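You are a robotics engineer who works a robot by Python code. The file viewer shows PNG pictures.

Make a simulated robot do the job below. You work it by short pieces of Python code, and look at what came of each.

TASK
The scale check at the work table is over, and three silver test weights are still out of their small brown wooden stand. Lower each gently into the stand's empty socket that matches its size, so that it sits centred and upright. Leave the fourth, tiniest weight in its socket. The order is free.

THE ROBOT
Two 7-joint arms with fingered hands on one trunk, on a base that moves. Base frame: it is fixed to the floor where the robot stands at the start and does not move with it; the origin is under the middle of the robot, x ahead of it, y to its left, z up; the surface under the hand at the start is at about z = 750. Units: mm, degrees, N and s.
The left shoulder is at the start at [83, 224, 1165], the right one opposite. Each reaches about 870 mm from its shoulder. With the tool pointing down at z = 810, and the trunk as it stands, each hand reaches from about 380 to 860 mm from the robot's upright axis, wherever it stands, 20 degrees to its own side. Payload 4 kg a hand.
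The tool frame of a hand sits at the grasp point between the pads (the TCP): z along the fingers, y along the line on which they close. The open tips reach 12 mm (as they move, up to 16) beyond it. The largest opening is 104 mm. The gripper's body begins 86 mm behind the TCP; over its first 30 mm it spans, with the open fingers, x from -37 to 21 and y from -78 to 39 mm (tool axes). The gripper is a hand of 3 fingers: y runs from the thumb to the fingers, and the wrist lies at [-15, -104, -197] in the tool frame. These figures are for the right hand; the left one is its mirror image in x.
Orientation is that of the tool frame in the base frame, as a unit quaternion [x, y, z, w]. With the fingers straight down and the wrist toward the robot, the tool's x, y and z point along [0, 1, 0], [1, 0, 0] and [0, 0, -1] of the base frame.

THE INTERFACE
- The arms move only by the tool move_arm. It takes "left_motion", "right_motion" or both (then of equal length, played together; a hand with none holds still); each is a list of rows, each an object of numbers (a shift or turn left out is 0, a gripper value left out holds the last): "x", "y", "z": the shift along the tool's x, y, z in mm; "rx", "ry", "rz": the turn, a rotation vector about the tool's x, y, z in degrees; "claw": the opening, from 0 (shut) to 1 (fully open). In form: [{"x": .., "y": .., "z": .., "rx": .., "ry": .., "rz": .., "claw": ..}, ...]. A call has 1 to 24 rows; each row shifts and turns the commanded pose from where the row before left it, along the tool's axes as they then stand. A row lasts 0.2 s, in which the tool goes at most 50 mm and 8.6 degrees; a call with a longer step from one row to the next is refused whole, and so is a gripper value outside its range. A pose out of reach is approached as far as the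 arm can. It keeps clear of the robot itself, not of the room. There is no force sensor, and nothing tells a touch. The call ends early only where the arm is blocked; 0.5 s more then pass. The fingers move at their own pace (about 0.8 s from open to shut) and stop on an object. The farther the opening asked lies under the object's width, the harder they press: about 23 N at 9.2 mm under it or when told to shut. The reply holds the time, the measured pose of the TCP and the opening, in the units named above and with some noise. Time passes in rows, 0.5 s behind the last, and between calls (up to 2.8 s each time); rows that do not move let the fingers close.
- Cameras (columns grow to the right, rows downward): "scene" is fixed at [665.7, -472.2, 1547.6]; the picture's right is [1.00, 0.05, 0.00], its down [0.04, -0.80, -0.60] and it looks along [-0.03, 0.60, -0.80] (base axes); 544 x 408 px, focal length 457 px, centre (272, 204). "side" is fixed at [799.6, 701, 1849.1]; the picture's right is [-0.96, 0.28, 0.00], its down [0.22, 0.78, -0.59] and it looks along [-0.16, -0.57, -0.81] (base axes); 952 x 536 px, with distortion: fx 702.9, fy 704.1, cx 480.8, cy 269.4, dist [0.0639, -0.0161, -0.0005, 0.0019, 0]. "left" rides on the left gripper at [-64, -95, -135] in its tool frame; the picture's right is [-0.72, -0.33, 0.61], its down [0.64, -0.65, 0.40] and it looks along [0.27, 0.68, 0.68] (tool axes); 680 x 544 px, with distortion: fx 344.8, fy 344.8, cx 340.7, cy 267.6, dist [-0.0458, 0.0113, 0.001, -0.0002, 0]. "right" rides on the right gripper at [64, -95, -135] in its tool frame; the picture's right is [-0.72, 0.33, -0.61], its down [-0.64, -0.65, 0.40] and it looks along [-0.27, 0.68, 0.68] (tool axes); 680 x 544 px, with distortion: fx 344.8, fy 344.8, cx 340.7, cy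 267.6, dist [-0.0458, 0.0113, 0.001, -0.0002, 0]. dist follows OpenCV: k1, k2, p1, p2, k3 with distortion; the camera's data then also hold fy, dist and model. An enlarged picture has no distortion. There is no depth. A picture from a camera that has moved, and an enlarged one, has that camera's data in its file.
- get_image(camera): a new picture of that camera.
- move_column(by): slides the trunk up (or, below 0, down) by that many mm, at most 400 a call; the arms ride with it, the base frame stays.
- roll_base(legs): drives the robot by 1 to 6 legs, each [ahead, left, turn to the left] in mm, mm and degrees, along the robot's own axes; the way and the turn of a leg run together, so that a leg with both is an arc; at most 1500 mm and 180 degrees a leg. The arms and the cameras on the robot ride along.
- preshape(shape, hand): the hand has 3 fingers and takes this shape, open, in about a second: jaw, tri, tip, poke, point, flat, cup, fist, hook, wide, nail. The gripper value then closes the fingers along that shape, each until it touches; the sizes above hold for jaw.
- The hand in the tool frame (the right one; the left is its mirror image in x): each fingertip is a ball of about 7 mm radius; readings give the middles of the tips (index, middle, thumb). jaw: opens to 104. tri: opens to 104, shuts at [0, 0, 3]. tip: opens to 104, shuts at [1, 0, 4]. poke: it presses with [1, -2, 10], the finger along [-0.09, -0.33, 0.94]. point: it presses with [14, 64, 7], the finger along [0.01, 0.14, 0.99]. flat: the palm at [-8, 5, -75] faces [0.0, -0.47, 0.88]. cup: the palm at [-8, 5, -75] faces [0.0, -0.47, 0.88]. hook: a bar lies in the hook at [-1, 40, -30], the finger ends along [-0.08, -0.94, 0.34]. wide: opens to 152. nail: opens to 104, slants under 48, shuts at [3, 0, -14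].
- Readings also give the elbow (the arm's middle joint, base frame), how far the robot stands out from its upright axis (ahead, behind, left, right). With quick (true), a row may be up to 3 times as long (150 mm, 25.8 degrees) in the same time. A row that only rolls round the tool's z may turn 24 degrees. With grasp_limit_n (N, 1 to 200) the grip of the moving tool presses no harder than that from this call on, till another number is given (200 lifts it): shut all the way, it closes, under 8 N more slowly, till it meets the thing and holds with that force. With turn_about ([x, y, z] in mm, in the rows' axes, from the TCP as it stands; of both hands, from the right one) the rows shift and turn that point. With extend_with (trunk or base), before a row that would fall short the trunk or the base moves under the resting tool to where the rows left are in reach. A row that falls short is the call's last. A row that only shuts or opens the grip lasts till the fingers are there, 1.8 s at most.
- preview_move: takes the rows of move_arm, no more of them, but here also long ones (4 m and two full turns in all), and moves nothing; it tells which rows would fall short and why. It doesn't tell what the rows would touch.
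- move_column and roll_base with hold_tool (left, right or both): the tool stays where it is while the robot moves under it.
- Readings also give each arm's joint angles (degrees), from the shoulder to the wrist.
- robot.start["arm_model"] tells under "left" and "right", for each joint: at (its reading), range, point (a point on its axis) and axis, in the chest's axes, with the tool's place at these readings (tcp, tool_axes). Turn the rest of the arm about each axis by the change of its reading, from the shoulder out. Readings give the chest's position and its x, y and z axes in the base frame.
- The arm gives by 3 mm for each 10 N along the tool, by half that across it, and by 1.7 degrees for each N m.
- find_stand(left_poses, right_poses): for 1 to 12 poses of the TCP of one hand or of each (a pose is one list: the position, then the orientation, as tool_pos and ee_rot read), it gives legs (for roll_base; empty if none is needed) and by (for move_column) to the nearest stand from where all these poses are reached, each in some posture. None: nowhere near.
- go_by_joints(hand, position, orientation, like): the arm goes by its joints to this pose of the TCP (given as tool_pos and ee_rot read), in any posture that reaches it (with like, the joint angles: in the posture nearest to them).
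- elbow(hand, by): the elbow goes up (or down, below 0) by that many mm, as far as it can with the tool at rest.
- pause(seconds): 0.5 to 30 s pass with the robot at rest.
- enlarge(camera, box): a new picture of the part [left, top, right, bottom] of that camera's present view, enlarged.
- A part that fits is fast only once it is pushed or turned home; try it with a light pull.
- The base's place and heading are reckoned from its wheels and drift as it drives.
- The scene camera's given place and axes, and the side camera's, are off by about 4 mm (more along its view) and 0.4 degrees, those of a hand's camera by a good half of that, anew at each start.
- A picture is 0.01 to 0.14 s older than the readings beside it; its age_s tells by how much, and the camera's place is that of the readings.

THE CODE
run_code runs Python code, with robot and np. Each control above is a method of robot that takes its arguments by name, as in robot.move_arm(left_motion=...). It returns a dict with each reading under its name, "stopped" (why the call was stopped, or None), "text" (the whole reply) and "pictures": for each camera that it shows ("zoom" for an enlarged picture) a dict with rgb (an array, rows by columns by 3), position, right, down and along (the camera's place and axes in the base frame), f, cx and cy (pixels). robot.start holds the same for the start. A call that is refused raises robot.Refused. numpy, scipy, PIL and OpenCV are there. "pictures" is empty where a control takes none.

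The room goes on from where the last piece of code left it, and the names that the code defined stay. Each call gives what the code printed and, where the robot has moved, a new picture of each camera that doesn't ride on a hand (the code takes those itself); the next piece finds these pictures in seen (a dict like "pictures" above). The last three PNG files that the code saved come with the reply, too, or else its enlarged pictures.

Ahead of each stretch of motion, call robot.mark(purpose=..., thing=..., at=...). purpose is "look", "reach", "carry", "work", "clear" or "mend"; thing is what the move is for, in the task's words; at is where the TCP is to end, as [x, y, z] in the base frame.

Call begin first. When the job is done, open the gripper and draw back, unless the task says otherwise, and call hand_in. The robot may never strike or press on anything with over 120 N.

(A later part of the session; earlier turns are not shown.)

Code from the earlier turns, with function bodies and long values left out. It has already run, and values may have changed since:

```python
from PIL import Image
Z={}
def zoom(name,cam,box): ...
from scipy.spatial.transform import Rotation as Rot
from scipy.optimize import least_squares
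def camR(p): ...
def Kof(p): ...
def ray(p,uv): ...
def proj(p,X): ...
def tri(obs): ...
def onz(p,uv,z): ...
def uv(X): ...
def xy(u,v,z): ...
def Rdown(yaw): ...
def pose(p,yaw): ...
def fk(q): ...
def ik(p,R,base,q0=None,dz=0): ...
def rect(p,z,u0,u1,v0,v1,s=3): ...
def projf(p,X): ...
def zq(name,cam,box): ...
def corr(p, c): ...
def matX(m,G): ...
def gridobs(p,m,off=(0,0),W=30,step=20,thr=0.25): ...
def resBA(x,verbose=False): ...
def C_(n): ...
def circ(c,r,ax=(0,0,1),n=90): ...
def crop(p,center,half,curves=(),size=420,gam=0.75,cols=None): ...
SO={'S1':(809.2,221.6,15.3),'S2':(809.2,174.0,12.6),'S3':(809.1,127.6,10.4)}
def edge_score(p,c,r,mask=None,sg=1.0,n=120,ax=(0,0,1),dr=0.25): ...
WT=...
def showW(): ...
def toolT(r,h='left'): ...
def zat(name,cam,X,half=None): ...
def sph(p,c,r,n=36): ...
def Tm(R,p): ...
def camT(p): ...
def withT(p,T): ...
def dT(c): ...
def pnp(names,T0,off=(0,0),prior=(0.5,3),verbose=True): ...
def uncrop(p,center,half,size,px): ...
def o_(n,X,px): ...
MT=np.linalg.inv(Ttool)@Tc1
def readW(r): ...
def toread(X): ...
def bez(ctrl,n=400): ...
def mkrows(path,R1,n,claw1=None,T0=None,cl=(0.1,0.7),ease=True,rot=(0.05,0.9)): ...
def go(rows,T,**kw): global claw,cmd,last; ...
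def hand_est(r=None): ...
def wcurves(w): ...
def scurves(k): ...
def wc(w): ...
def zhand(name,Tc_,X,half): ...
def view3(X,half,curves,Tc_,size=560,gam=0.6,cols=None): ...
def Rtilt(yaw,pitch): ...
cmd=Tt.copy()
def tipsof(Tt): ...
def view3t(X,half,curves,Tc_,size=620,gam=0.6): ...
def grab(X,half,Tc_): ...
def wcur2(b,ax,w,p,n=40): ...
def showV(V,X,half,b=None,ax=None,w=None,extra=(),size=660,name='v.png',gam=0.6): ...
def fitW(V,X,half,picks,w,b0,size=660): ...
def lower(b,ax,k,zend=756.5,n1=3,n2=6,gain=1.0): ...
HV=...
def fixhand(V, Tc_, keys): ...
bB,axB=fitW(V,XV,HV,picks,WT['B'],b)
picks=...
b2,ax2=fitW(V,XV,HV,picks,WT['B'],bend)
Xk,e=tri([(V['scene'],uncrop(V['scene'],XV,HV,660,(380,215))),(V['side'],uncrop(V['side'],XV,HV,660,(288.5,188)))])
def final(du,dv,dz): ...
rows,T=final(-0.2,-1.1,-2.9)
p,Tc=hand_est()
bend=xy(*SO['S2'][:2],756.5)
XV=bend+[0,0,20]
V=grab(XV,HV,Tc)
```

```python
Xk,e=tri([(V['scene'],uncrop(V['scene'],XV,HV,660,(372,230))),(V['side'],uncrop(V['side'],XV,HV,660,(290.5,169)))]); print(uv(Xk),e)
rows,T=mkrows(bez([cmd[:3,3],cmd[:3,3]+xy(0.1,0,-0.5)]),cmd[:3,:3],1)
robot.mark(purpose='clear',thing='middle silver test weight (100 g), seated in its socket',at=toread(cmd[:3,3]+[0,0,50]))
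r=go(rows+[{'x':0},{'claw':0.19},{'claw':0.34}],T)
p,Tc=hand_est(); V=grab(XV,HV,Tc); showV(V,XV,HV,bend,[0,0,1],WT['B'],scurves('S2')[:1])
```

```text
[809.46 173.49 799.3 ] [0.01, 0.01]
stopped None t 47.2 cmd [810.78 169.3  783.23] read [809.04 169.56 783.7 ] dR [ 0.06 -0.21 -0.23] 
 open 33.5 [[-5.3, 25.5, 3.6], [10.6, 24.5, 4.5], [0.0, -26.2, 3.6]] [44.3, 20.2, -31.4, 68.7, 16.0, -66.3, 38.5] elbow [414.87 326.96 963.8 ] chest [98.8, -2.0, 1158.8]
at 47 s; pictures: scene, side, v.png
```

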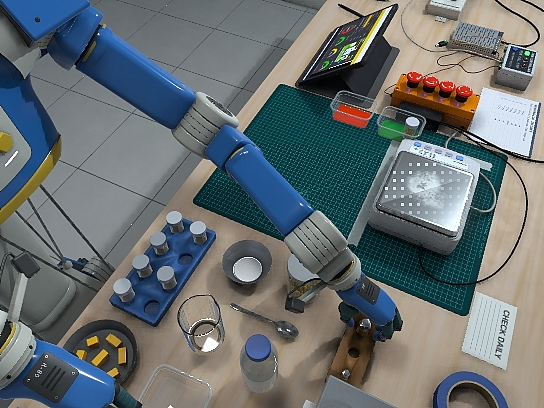

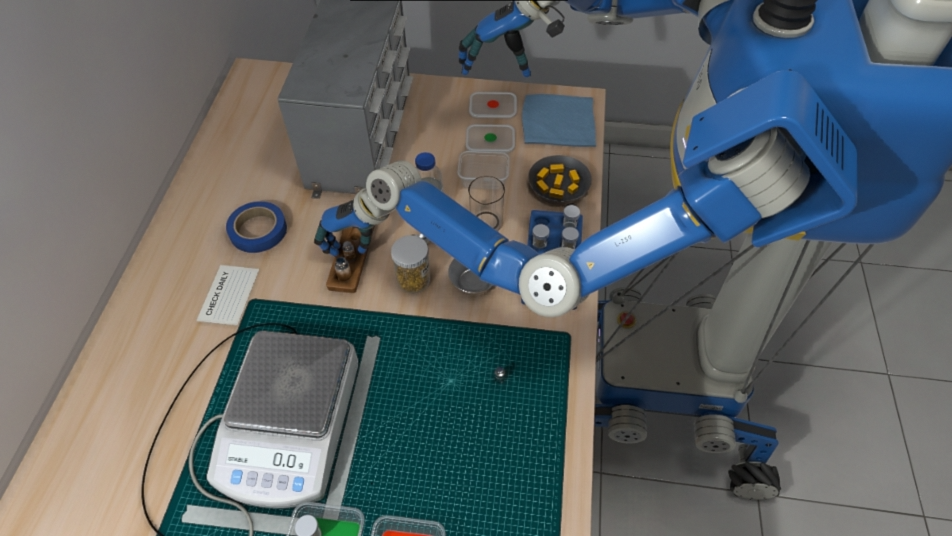

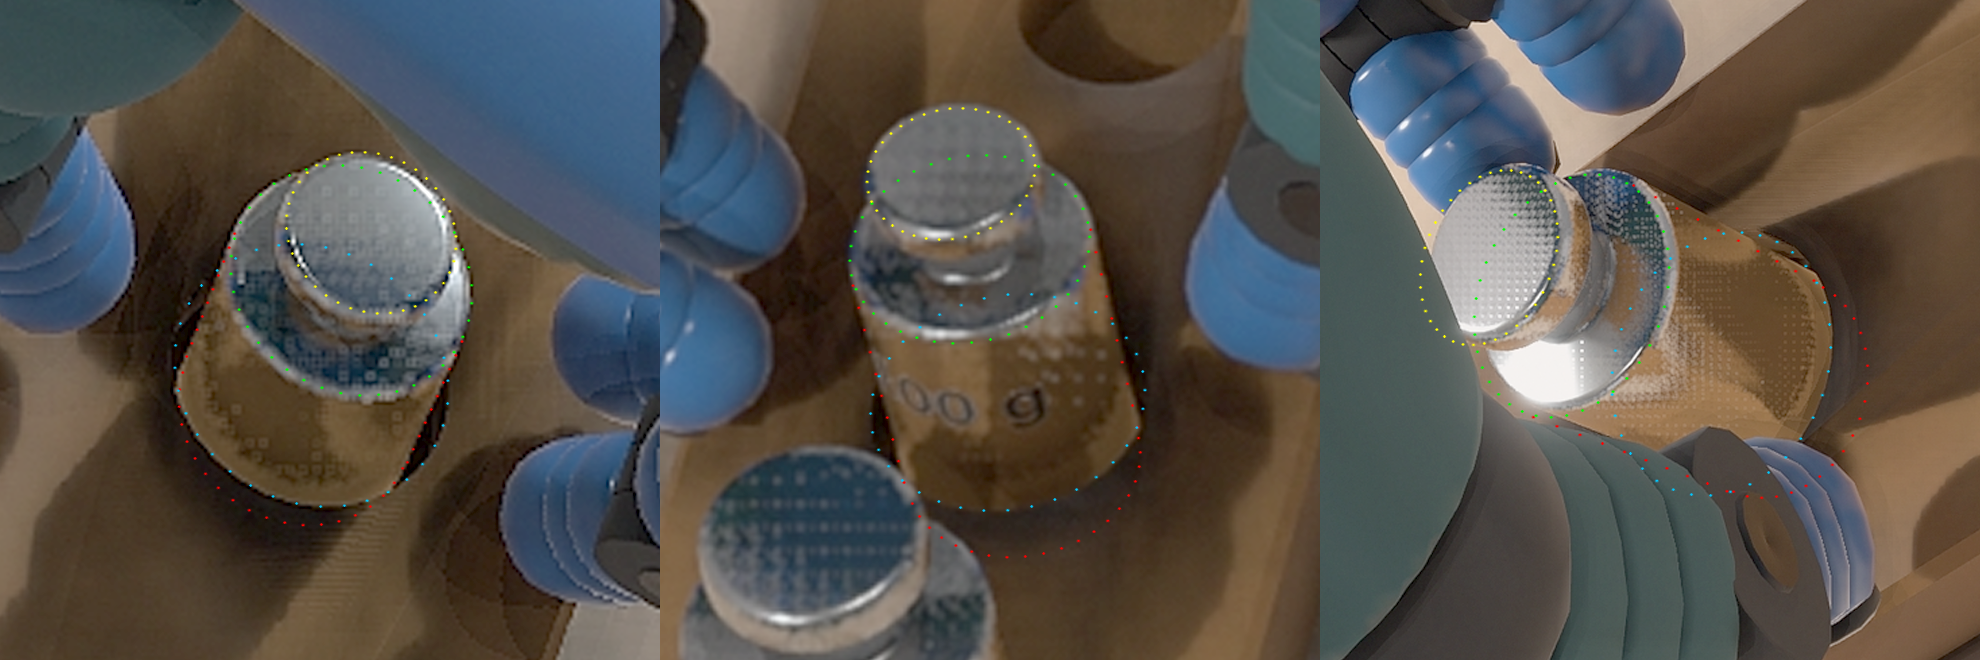

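```python
WT['C'].update(r=8.35,rk=6.1)
RC=Rtilt(-24,1.5); gC=np.array([2.7,-0.7,3.7])
graspC=xy(WT['C']['u'],WT['C']['v'],773.4)-RC@gC
pre=graspC+[0,0,28]; p0=cmd[:3,3]; p1=p0+[0,0,35]
path=np.vstack([bez([p0,p1],30),bez([p1,p1+[0,0,85],p1*0.75+pre*0.25+xy(0,45,110),pre+xy(60,0,90),pre+[0,0,45],pre])])
rows,T=mkrows(path,RC,18,claw1=0.29,cl=(0.35,0.6),rot=(0.15,0.85))
print([round(np.linalg.norm([a['x'],a['y'],a['z']])) for a in rows]); print(np.array([uv(a) for a in path[::30]]).round(0))
pv=robot.preview_move(left_motion=rows); print(pv['text'])
if 'every row is in reach' in pv['text']:
    robot.mark(purpose='reach',thing='small silver test weight (50 g) on the mat',at=toread(graspC))
    r=go(rows,T)
    p,Tc=hand_est(); Z['l9_left']=p; Image.fromarray(p['rgb']).save('l9.png'); print('tool by cam reading',uv((Tc@np.linalg.inv(MT))[:3,3]))
    Image.fromarray(view3t(xy(WT['C']['u'],WT['C']['v'],783),40,wcurves(WT['C']),Tc,size=660)).save('v.png')
```

```text
[4, 13, 20, 26, 31, 35, 38, 40, 41, 41, 40, 38, 35, 31, 26, 20, 13, 4]
[[811. 169. 783.]
 [811. 169. 818.]
 [806. 175. 847.]
 [793. 189. 868.]
 [771. 211. 884.]
 [742. 237. 893.]
 [708. 266. 897.]
 [671. 294. 896.]
 [633. 321. 891.]
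 [597. 345. 883.]
 [563. 364. 872.]
 [535. 378. 858.]
 [514. 387. 843.]
 [501. 391. 827.]
 [495. 392. 810.]]
every row is in reach
left fingertips at the last pose, as now bent (base frame): [[629.0, 146.0, 802.0], [636.0, 161.0, 802.0], [585.0, 172.0, 802.0]]
stopped None t 51.7 cmd [494.47 392.29 805.12] read [493.53 392.74 805.5 ] dR [-0.15  0.02  0.08] 
 open 30.2 [[-6.5, 22.4, 4.5], [10.7, 21.8, 3.6], [0.3, -22.6, 3.2]] [-21.3, 50.6, 4.5, 131.7, 35.6, -63.8, 24.0] elbow [ 82.51 508.82 966.2 ] chest [98.7, -0.0, 1158.7]
tool by cam reading [493.19 392.21 804.59]
at 52 s; pictures: scene, side, l9.png, v.png
```

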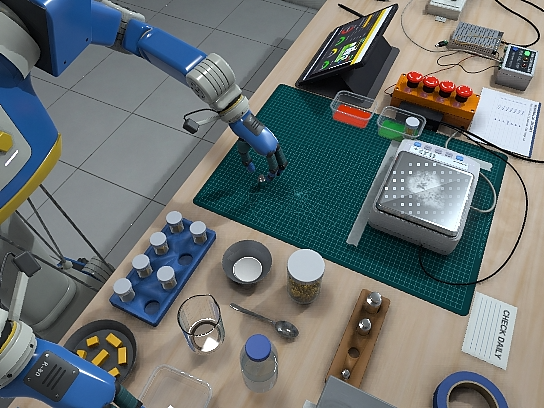

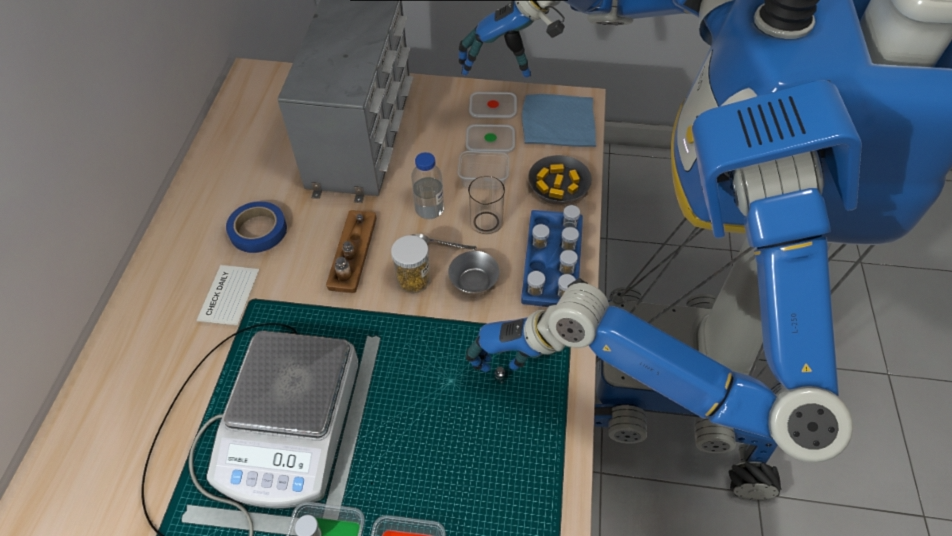

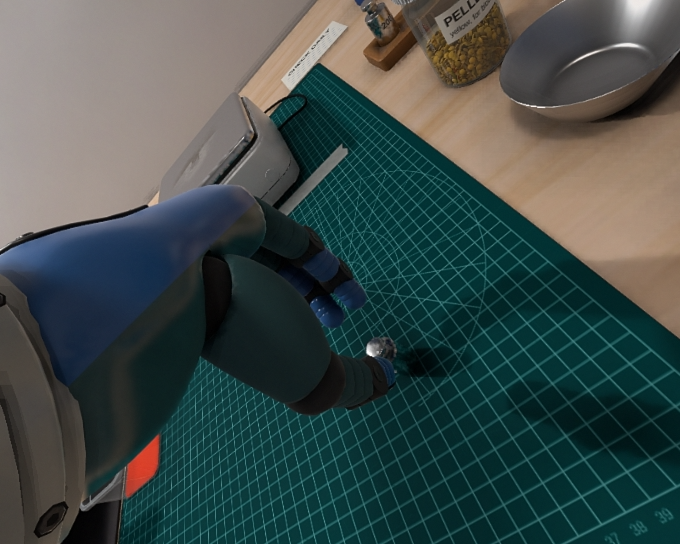

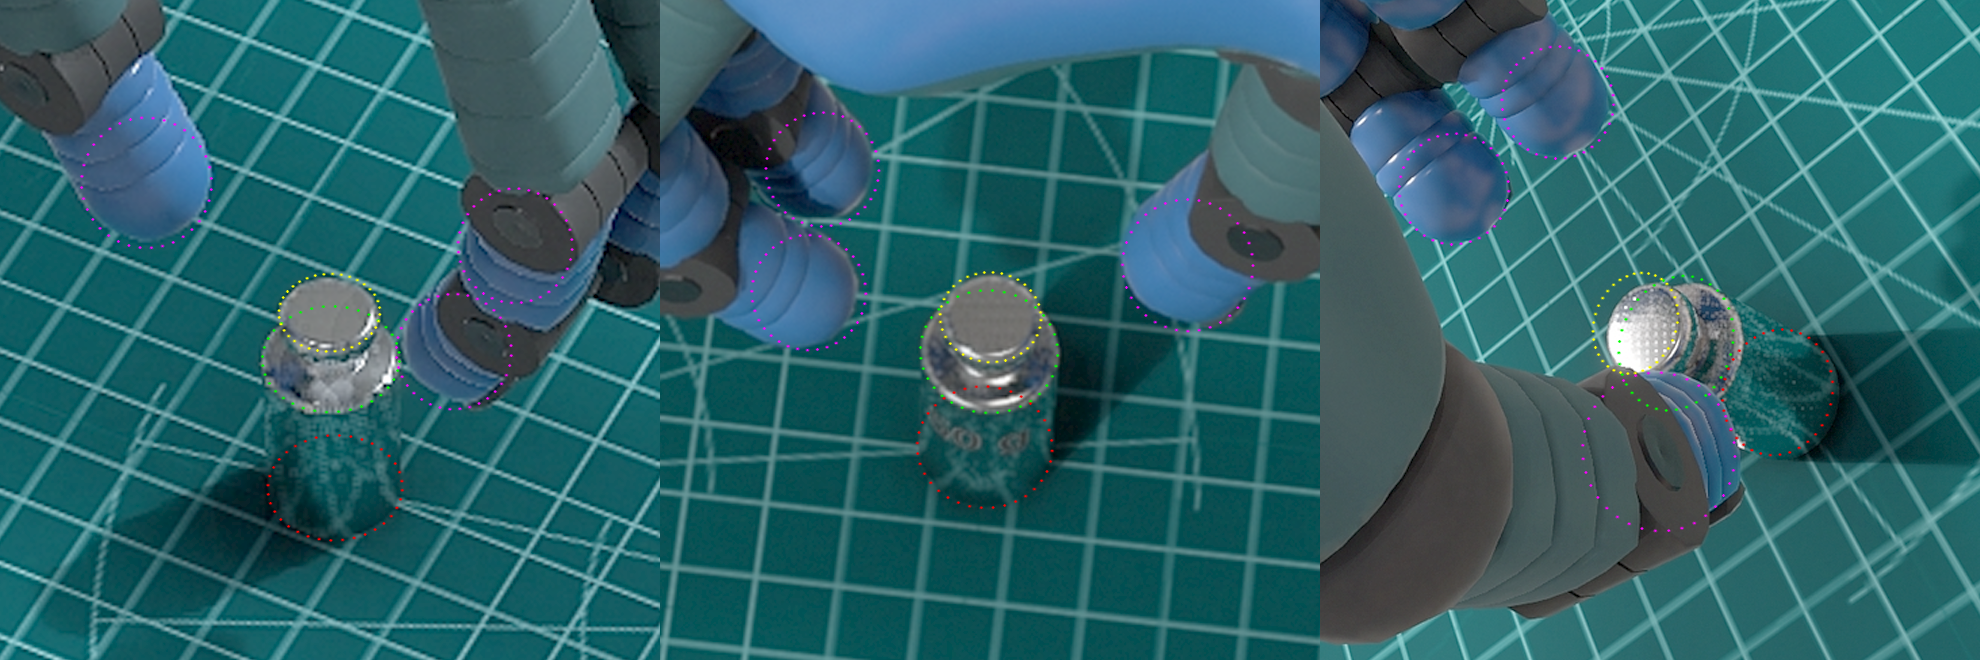

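```python
def matpnp(tag,Tc_):
    ns=[tag+s+'_left' for s in 'abcd']
    for n,bx in zip(ns,([340,120,600,330],[420,280,680,500],[220,400,480,544],[400,400,600,544])): zq(n,'left',bx)
    return pnp(ns,Tc_)
Tc9=matpnp('g9',Tc); Tt=Tc9@np.linalg.inv(MT); err=Tt[:3,3]-cmd[:3,3]
print('tool true',uv(Tt[:3,3]),'err',uv(err),np.degrees(Rot.from_matrix(cmd[:3,:3].T@Tt[:3,:3]).as_rotvec()))
if np.linalg.norm(err)<3:
    tgt=graspC-err+xy(0.2,0,0.3)
    rows,T=mkrows(bez([cmd[:3,3],tgt]),RC,5); rows+=[{'x':0},{'claw':0.0}]
    r=go(rows,T,grasp_limit_n=5)
    p,Tc=hand_est(); Tc=matpnp('g10',Tc); Tt=Tc@np.linalg.inv(MT); print('tool true',uv(Tt[:3,3]))
    b0=xy(WT['C']['u'],WT['C']['v'],752.5); XV=b0+[0,0,17]; HV=24
    V=grab(XV,HV,Tc); showV(V,XV,HV,b0,[0,0,1],WT['C'])
```

```text
pnp [('g9a_left', 33), ('g9b_left', 12), ('g9c_left', 28), ('g9d_left', 3)] rms 0.033 sd [0.01 0.02 0.01 0.1  0.07 0.03]
tool true [493.81 392.43 805.84] err [-0.67  0.14  0.73] [-0.32 -0.08  0.21]
stopped None t 54.5 cmd [495.34 392.16 776.69] read [493.04 391.87 777.  ] dR [-0.15  0.02  0.08] 
 open 7.9 [[-5.4, 9.1, 4.0], [11.2, 10.1, 5.0], [-1.3, -14.2, 3.1]] [-21.7, 48.5, 1.5, 128.5, 32.6, -60.3, 22.8] elbow [ 78.06 501.99 954.2 ] chest [98.7, -0.0, 1158.7]
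pnp [('g10a_left', 22), ('g10b_left', 7), ('g10c_left', 19), ('g10d_left', 1)] rms 0.031 sd [0.02 0.03 0.01 0.12 0.09 0.04]
tool true [493.67 392.33 777.32]
at 54 s; pictures: scene, side, v.png
```

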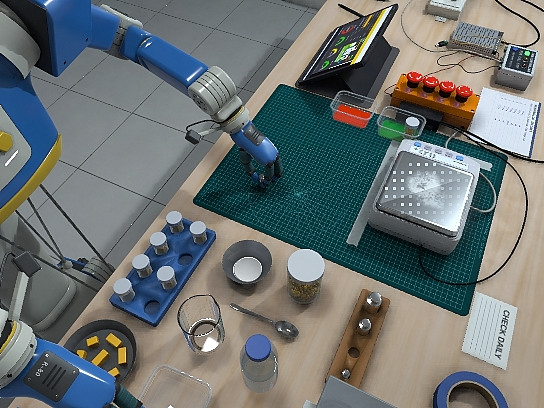

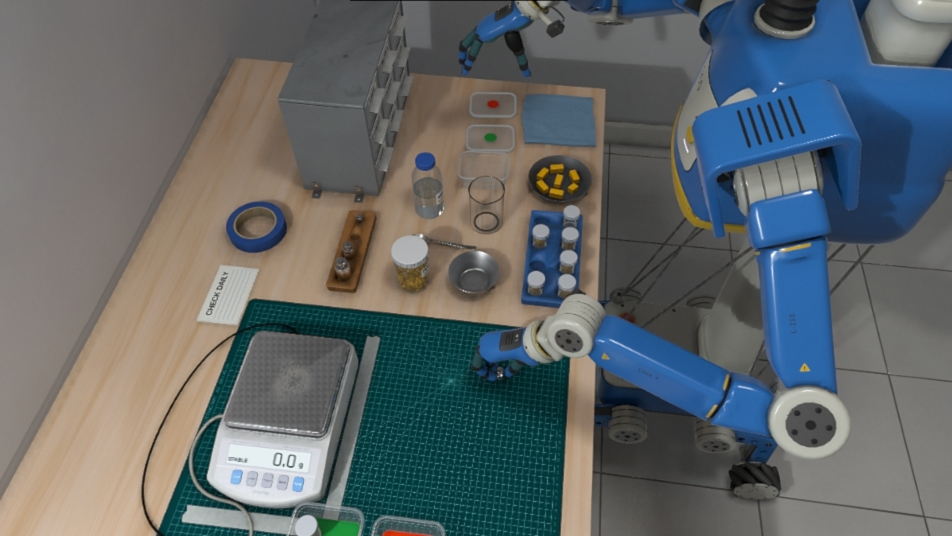

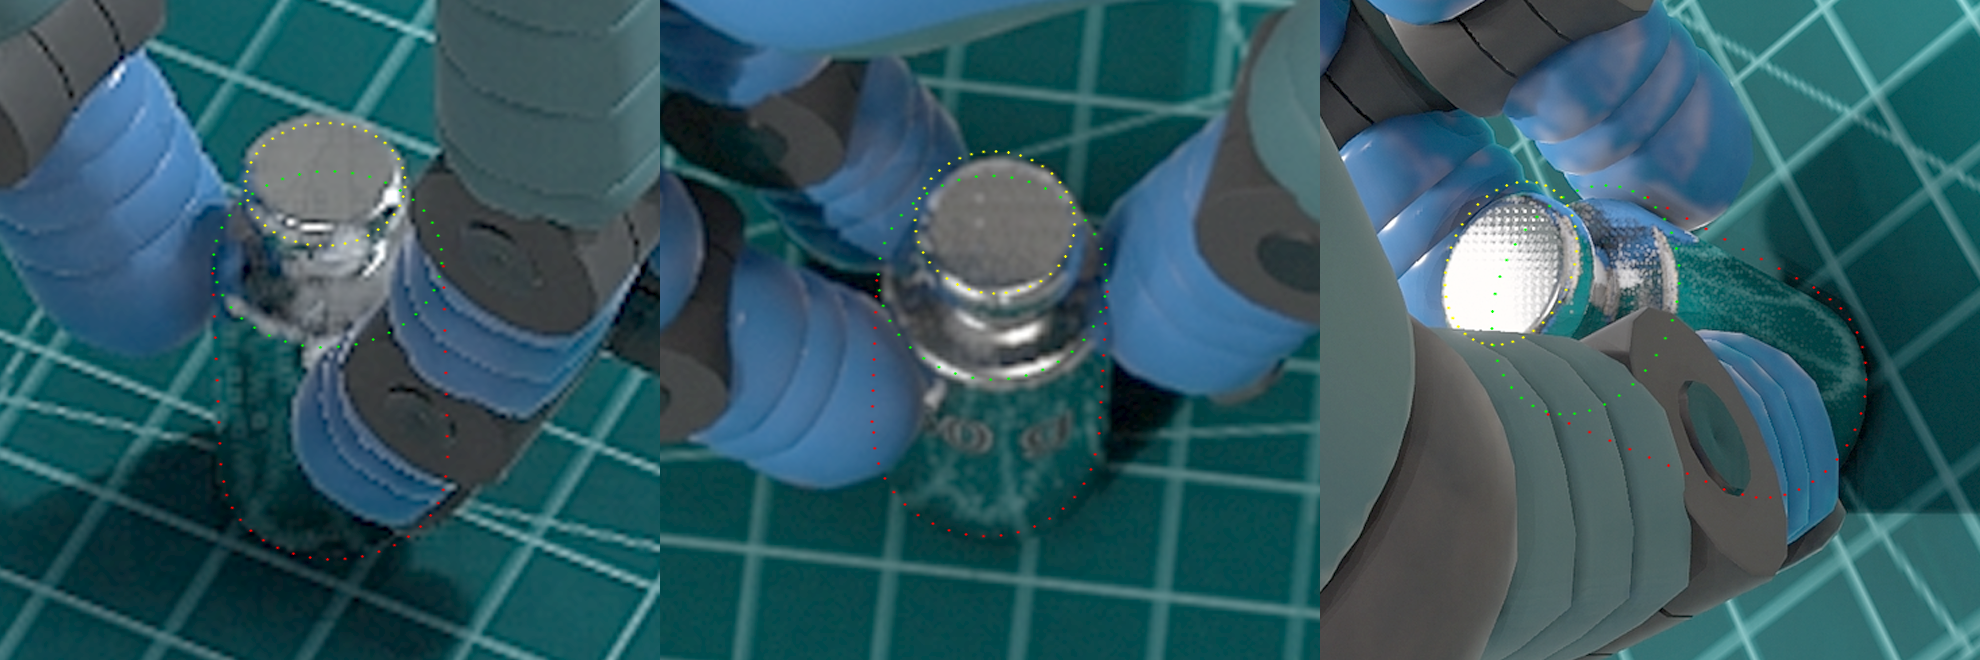

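```python
bT=(np.linalg.inv(Tt)@np.r_[b0+xy(-0.4,0.3,0),1])[:3]; print(bT)
RS=Rtilt(-32,1.5)
hov=xy(*SO['S3'][:2],766.1+7)-RS@bT+xy(0.8,0,0)
p0=cmd[:3,3]; p1=p0+[0,0,12]; p2=hov+[0,0,22]
path=np.vstack([bez([p0,p1],20),bez([p1,p1+[0,0,55],p1*0.8+p2*0.2+xy(0,15,135),p1*0.15+p2*0.85+xy(0,25,135),np.r_[p2[:2],895],p2]),bez([p2,hov],20)])
rows,T=mkrows(path,RS,20,rot=(0.12,0.8))
print([round(np.linalg.norm([a['x'],a['y'],a['z']])) for a in rows]); print(np.array([uv(a) for a in path[::25]]).round(0))
pv=robot.preview_move(left_motion=rows); print(pv['text'])
U=np.array([uv(a) for a in path]); near=np.hypot(U[:,0]-680,U[:,1]-209)<70; print('lowest TCP near jar',U[near,2].min())
if 'every row is in reach' in pv['text'] and U[near,2].min()>888:
    robot.mark(purpose='carry',thing='small silver test weight (50 g) to the last empty socket of the wooden stand',at=toread(hov-[0,0,16.5]))
    r=go(rows,T)
    p,Tc=hand_est(); Z['l11_left']=p; Image.fromarray(p['rgb']).save('l11.png'); print('tool by cam reading',uv((Tc@np.linalg.inv(MT))[:3,3]))
    b=(cmd@np.r_[bT,1])[:3]; XV=b+[0,0,14]; HV=25
    V=grab(XV,HV,Tc); showV(V,XV,HV,extra=scurves('S3')[:1])
```

```text
[ 2.98 -0.99 24.8 ]
[4, 11, 18, 23, 28, 32, 36, 38, 40, 41, 41, 40, 38, 36, 32, 28, 23, 18, 11, 4]
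[[495. 392. 777.]
 [495. 392. 792.]
 [499. 390. 811.]
 [509. 383. 830.]
 [524. 372. 849.]
 [545. 356. 867.]
 [571. 337. 883.]
 [600. 313. 895.]
 [632. 288. 905.]
 [665. 261. 910.]
 [697. 233. 912.]
 [727. 207. 909.]
 [753. 183. 902.]
 [775. 162. 891.]
 [792. 145. 876.]
 [803. 133. 858.]
 [809. 126. 837.]
 [810. 125. 814.]]
every row is in reach
left fingertips at the last pose, as now bent (base frame): [[794.0, -221.0, 795.0], [804.0, -207.0, 794.0], [776.0, -204.0, 795.0]]
lowest TCP near jar 904.4546042674925
stopped None t 59.0 cmd [810.18 124.53 797.92] read [808.58 123.55 797.5 ] dR [ 0.01  0.1  -0.22] 
 open 6.9 [[-5.9, 7.8, 4.0], [11.2, 10.1, 5.0], [0.3, -15.5, 2.8]] [47.0, 19.1, -33.1, 68.0, 23.4, -63.5, 28.5] elbow [424.13 316.14 972.2 ] chest [99.0, -2.7, 1158.4]
tool by cam reading [808.02 124.32 795.95]
at 59 s; pictures: scene, side, l11.png, v.png
```

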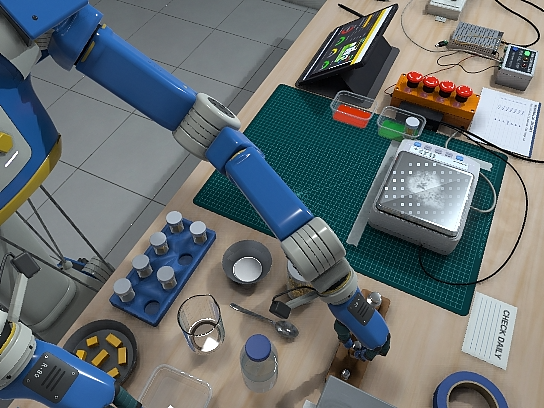

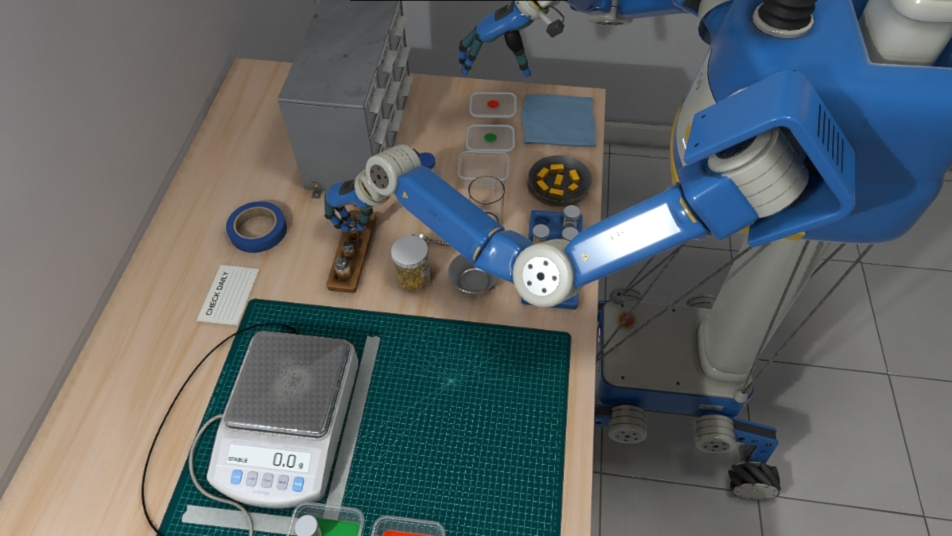

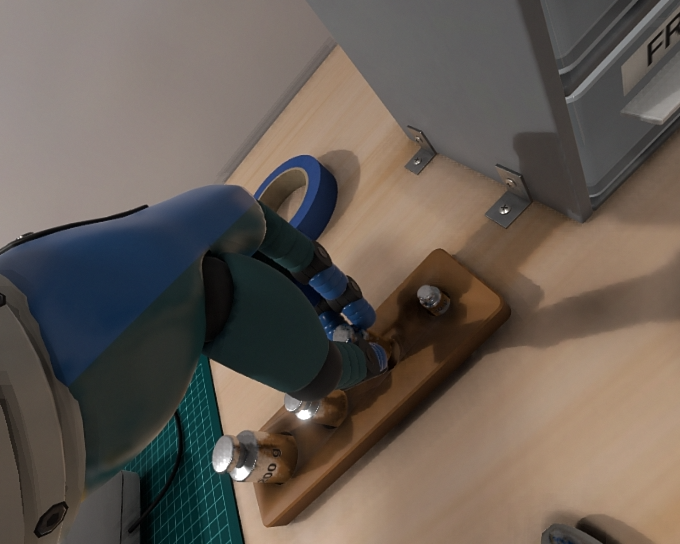

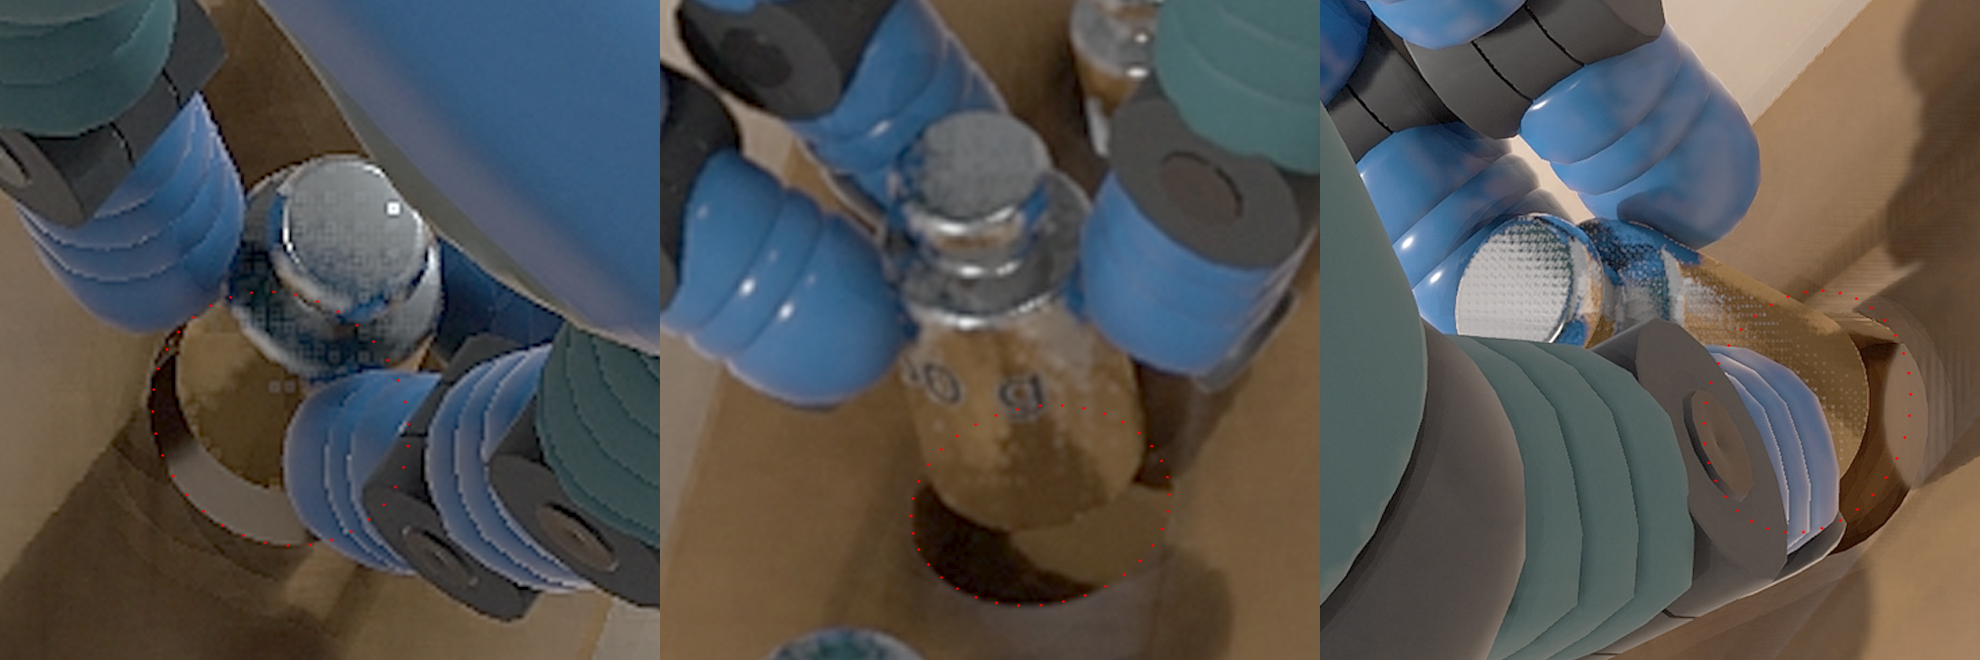

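```python
picks=[('bot',[(178,385),(190,430),(225,468),(275,489),(930,487),(965,519),(1020,532),(1080,518),(1125,480),(1143,435)]),
('side',[(183,350),(196,318),(912,420),(1131,365),(1139,405)]),
('knob',[(345,156),(283,222),(355,290),(300,175),(418,255),(985,111),(915,168),(1050,160),(972,219),(938,125),(1030,124)]),
('sh',[(232,265),(262,183),(335,380),(270,352),(441,280),(970,325),(1045,303),(1075,185)])]
bC,axC=fitW(V,XV,HV,picks,WT['C'],b)
# align the hand camera with the socket rim
Vl=V['left']; d_=(XV-Vl['position'])@Vl['along']
def fsh(s_):
    q=dict(Vl); q['position']=Vl['position']+Vl['right']*s_[0]+Vl['down']*s_[1]; r_=[]
    for a,c in [(1893,328),(1920,375),(1927,430),(1912,487),(1880,528),(1845,550)]:
        H=onz(q,uncrop(Vl,XV,HV,660,(a-1320+.5,c+.5)),766.1); r_.append(np.linalg.norm(H-xy(*SO['S3'][:2],766.1))-SO['S3'][2])
    return r_
s_=least_squares(fsh,[0,0]); print(s_.x,s_.fun)
V2=dict(V); V2['left']=dict(Vl); V2['left']['position']=Vl['position']+Vl['right']*s_.x[0]+Vl['down']*s_.x[1]
showV(V2,XV,HV,bC,axC,WT['C'],scurves('S3')[:1]); print(SO['S3'])
```

```text
bottom [809.05 127.38 772.7 ] tilt u,v [-0.56  0.38] res [ 0.18  0.31  0.15 -0.04  0.24  0.2   0.17  0.05 -0.09  0.18 -0.18 -0.27  0.08  0.16  0.13  0.04 -0.97 -1.27 -0.44 -0.4   0.02 -1.38  0.06 -0.77
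 -0.32  0.18 -0.82 -0.09 -0.05 -0.21 -0.12 -0.11 -0.43 -0.1 ]
[-1.47 -1.75] [ 0.27 -0.12 -0.12  0.02  0.04  0.13]
(np.float64(809.4921542090672), np.float64(127.52512305610077), np.float64(9.85762617757403))
at 59 s; pictures: v.png
```

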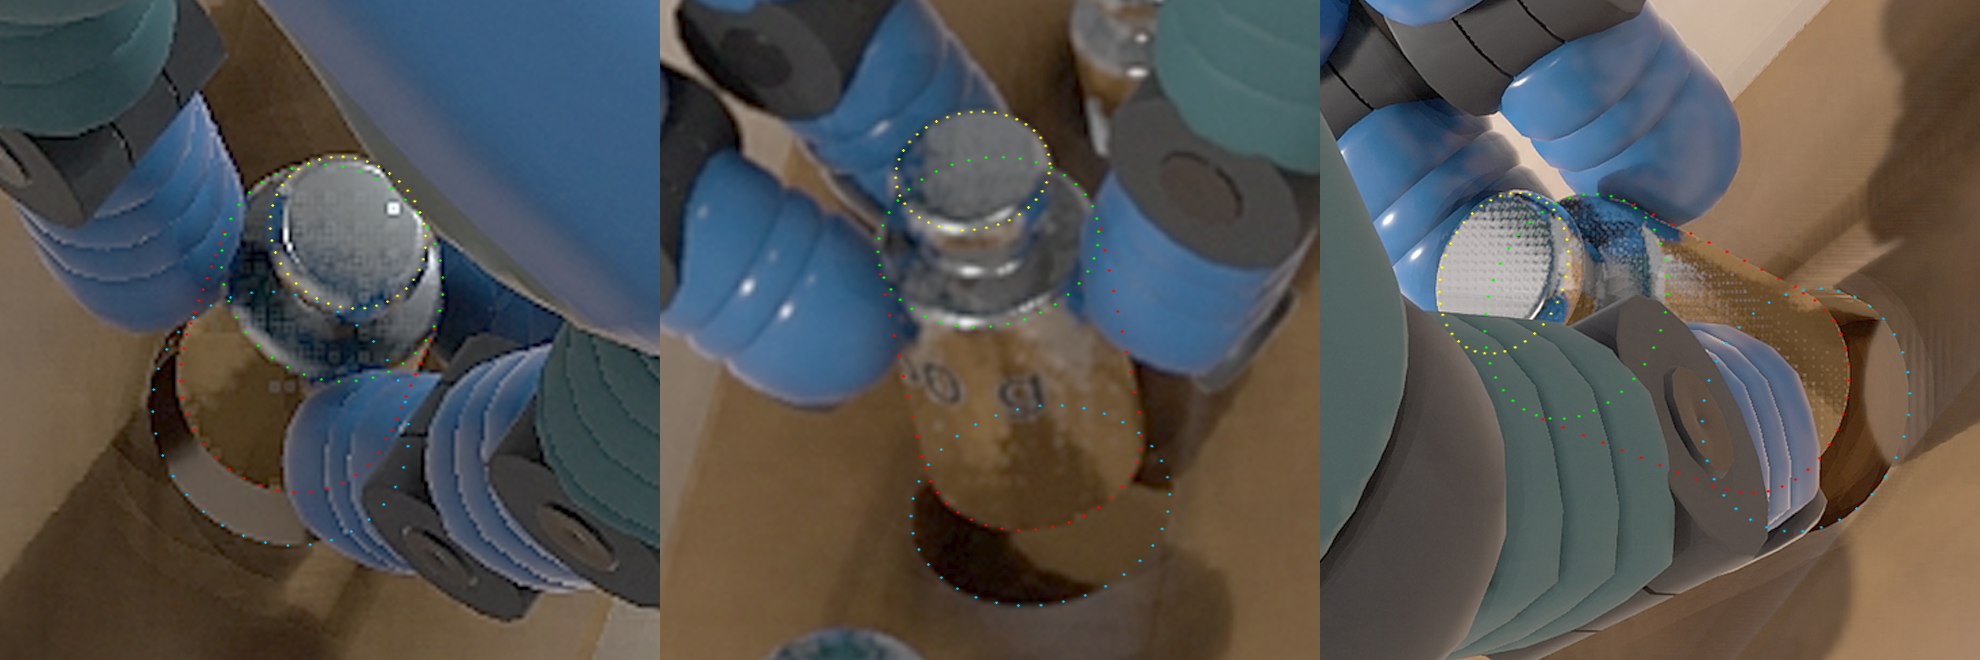

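```python
rows,T,bend=lower(bC+xy(0.1,0.2,0),axC,'S3',zend=759.5,gain=0.0,n1=2)
robot.mark(purpose='carry',thing='small silver test weight (50 g) into its socket',at=toread(T[:3,3]-[0,0,3]))
r=go(rows,T)
p,Tc=hand_est(); print('tool by cam reading',uv((Tc@np.linalg.inv(MT))[:3,3]))
WT['C'].update(rk=5.8)
XV=bend+[0,0,15]; V=grab(XV,HV,Tc); showV(V,XV,HV,bend,[0,0,1],WT['C'],scurves('S3')[:1])
```

```text
stopped None t 61.4 cmd [810.52 124.47 784.72] read [808.1  123.66 783.  ] dR [ 0.01  0.1  -0.22] 
 open 6.9 [[-5.9, 7.8, 4.0], [11.2, 10.1, 5.0], [0.3, -15.5, 2.8]] [46.5, 18.5, -33.4, 66.4, 22.9, -61.6, 28.3] elbow [422.16 316.16 972.5 ] chest [99.0, -2.8, 1158.4]
tool by cam reading [810.82 123.65 783.34]
at 61 s; pictures: scene, side, v.png
```

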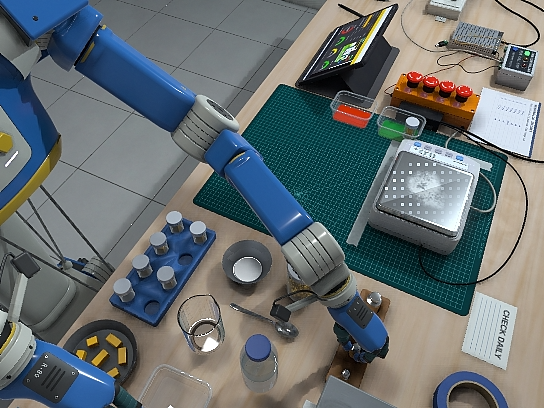

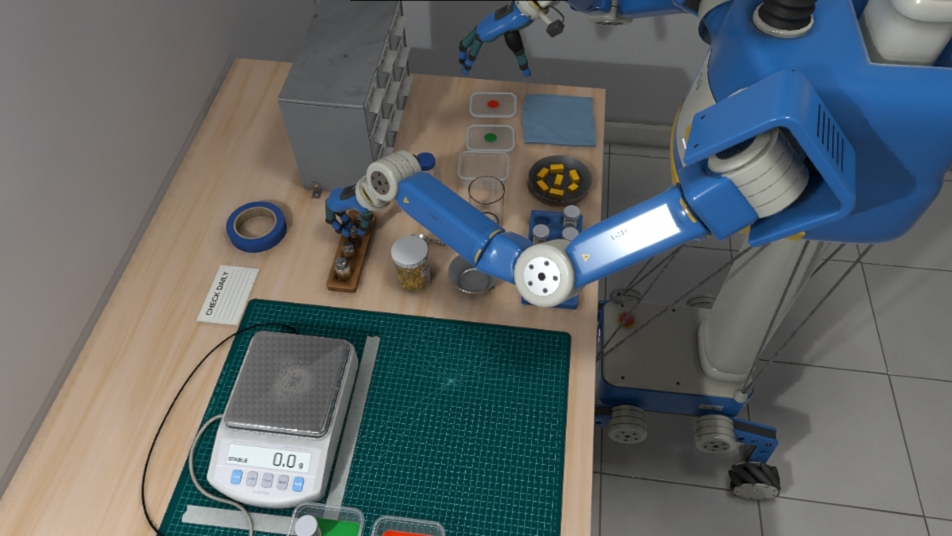

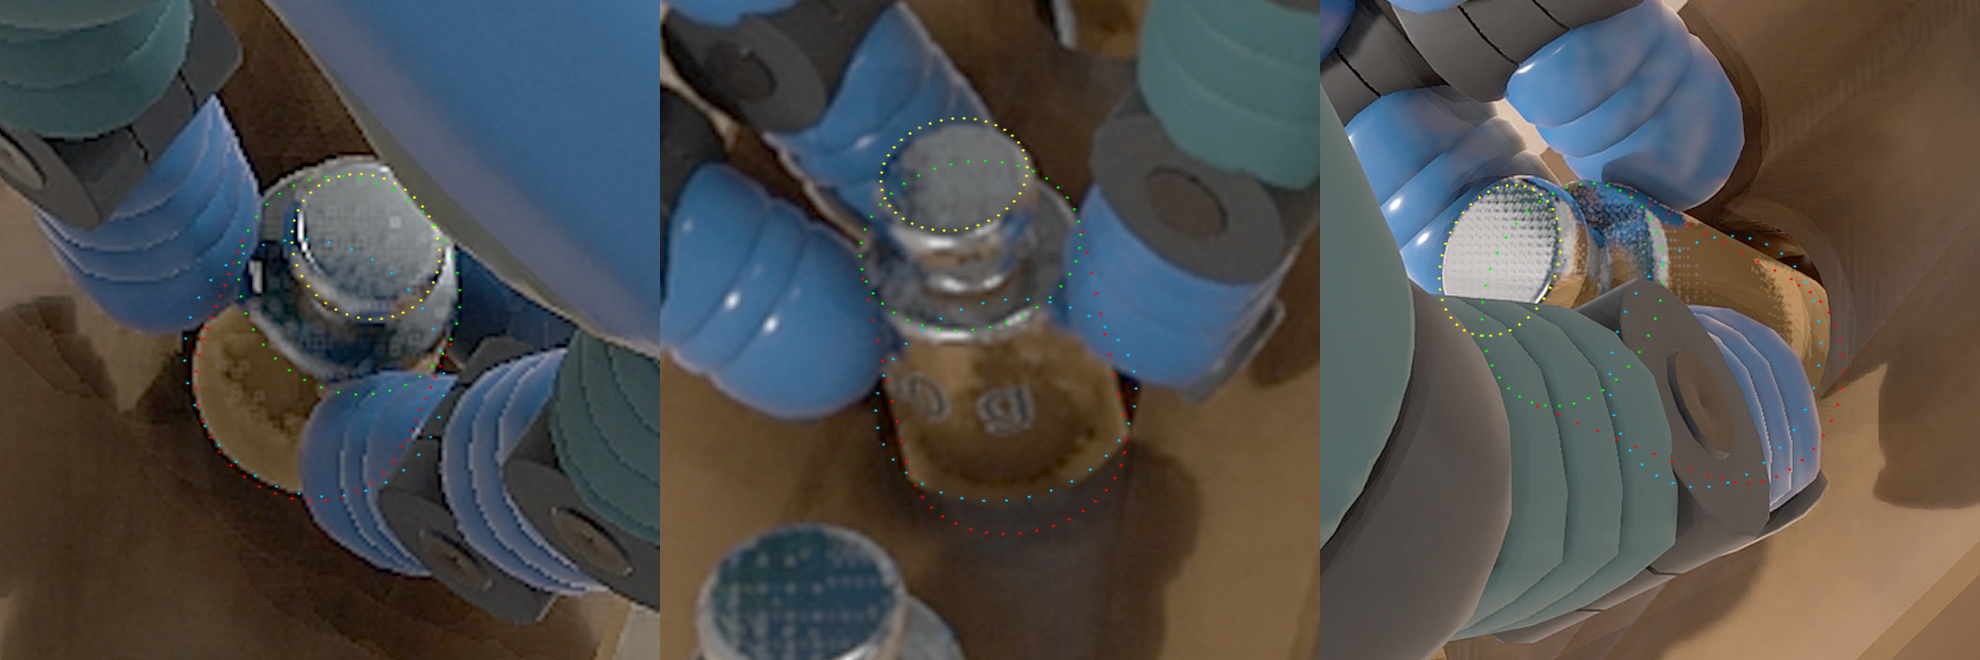

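```python
picks=[('side',[(193,372),(200,335),(892,420),(907,472),(1116,385),(1126,430)]),
('knob',[(358,156),(297,222),(370,292),(314,175),(433,255),(972,123),(902,180),(1034,172),(955,232),(922,138),(1015,136)]),
('sh',[(248,265),(277,183),(350,381),(285,353),(457,280),(955,340),(1030,318),(1060,198)])]
b2,ax2=fitW(V,XV,HV,picks,WT['C'],bend)
d=uv(xy(*SO['S3'][:2],756.5)-b2); print(d)
if abs(d[:2]).max()<1.3 and -4<d[2]<-1.5:
    rows,T=final(d[0]*0.8,d[1]*0.8,d[2]-0.1); r=go(rows,T)
    p,Tc=hand_est()
    bend=xy(*SO['S3'][:2],756.5); XV=bend+[0,0,15]; V=grab(XV,HV,Tc); showV(V,XV,HV,bend,[0,0,1],WT['C'],scurves('S3')[:1])
```

```text
bottom [809.48 127.92 759.92] tilt u,v [-1.04  0.93] res [-0.14  0.25  0.23 -0.03  0.07  0.13  0.1  -0.62 -0.65 -0.27 -0.06  0.07 -1.23  0.2  -0.43 -0.28  0.28 -0.83 -0.16  0.18 -0.   -0.1   0.27 -0.12
 -0.34]
[ 0.02 -0.4  -3.42]
stopped None t 62.4 cmd [810.53 124.15 781.2 ] read [809.57 123.55 782.2 ] dR [ 0.01  0.1  -0.22] 
 open 9.0 [[-6.3, 9.6, 4.2], [11.2, 10.1, 5.0], [-0.8, -15.5, 3.6]] [46.3, 18.4, -33.5, 66.1, 22.8, -61.2, 28.3] elbow [421.71 315.42 967.7 ] chest [98.9, -2.7, 1158.4]
at 62 s; pictures: scene, side, v.png
```

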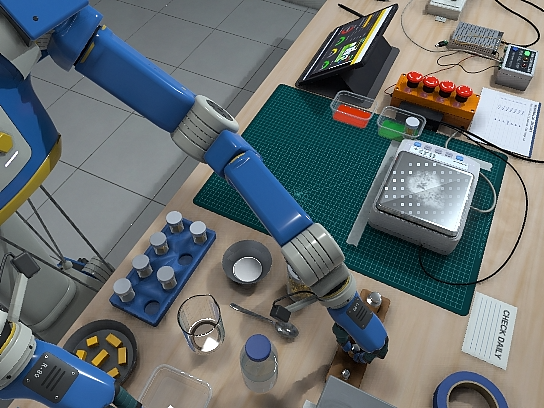

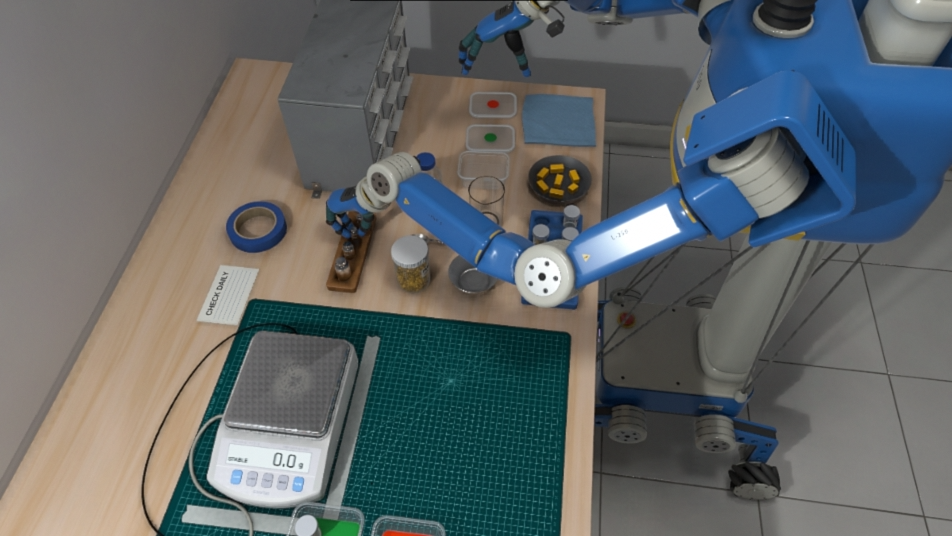

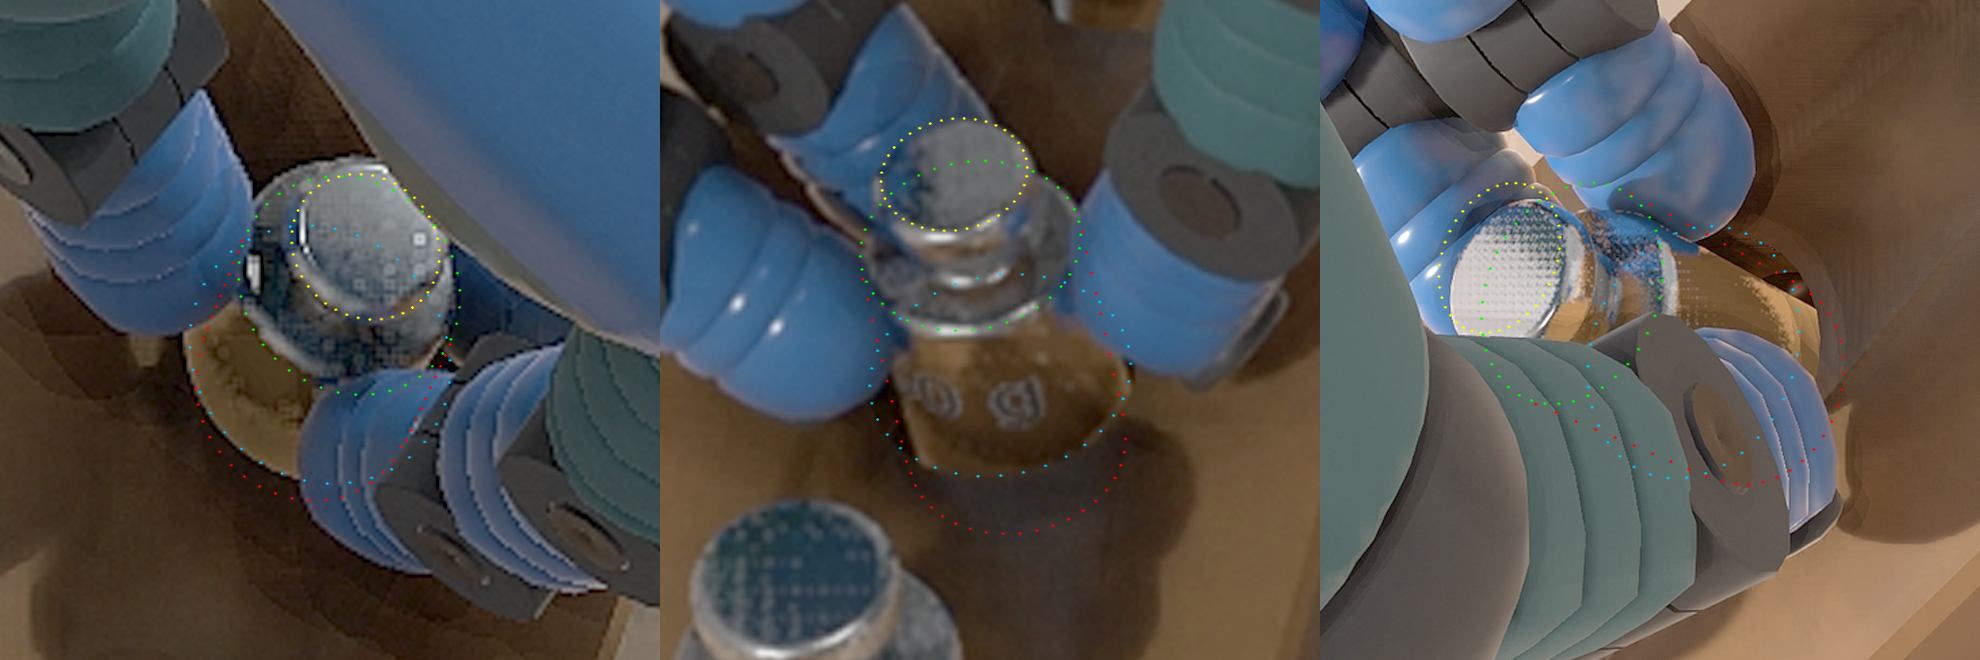

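```python
Xk,e=tri([(V['scene'],uncrop(V['scene'],XV,HV,660,(368,227))),(V['side'],uncrop(V['side'],XV,HV,660,(303,176)))]); print(uv(Xk),e)
rows,T=mkrows(bez([cmd[:3,3],cmd[:3,3]+xy(0.6,-0.4,-0.7)]),cmd[:3,:3],1)
r=go(rows+[{'x':0}],T)
robot.mark(purpose='clear',thing='small silver test weight (50 g), seated in its socket',at=toread(cmd[:3,3]+[0,0,50]))
r=go([{'claw':0.15},{'claw':0.29}],cmd)
p,Tc=hand_est(); V=grab(XV,HV,Tc); showV(V,XV,HV,bend,[0,0,1],WT['C'],scurves('S3')[:1])
```

```text
[808.8  128.47 791.05] [0.35, 0.35]
stopped None t 62.9 cmd [811.13 123.75 780.5 ] read [810.31 125.08 781.5 ] dR [-0.04 -0.06 -0.16] 
 open 9.0 [[-6.3, 9.6, 4.2], [11.2, 10.1, 5.0], [-0.8, -15.5, 3.6]] [46.4, 18.4, -33.5, 65.8, 22.8, -61.0, 28.2] elbow [420.29 310.67 966.2 ] chest [98.7, -2.7, 1158.4]
stopped None t 64.3 cmd [811.13 123.75 780.5 ] read [810.31 125.08 781.1 ] dR [ 0.16  0.05 -0.22] 
 open 29.6 [[-6.4, 22.1, 4.3], [11.1, 22.6, 3.5], [0.3, -23.1, 3.5]] [46.4, 18.4, -33.5, 65.8, 22.8, -61.0, 28.2] elbow [420.29 310.67 966.2 ] chest [98.9, -2.7, 1158.4]
at 64 s; pictures: scene, side, v.png
```

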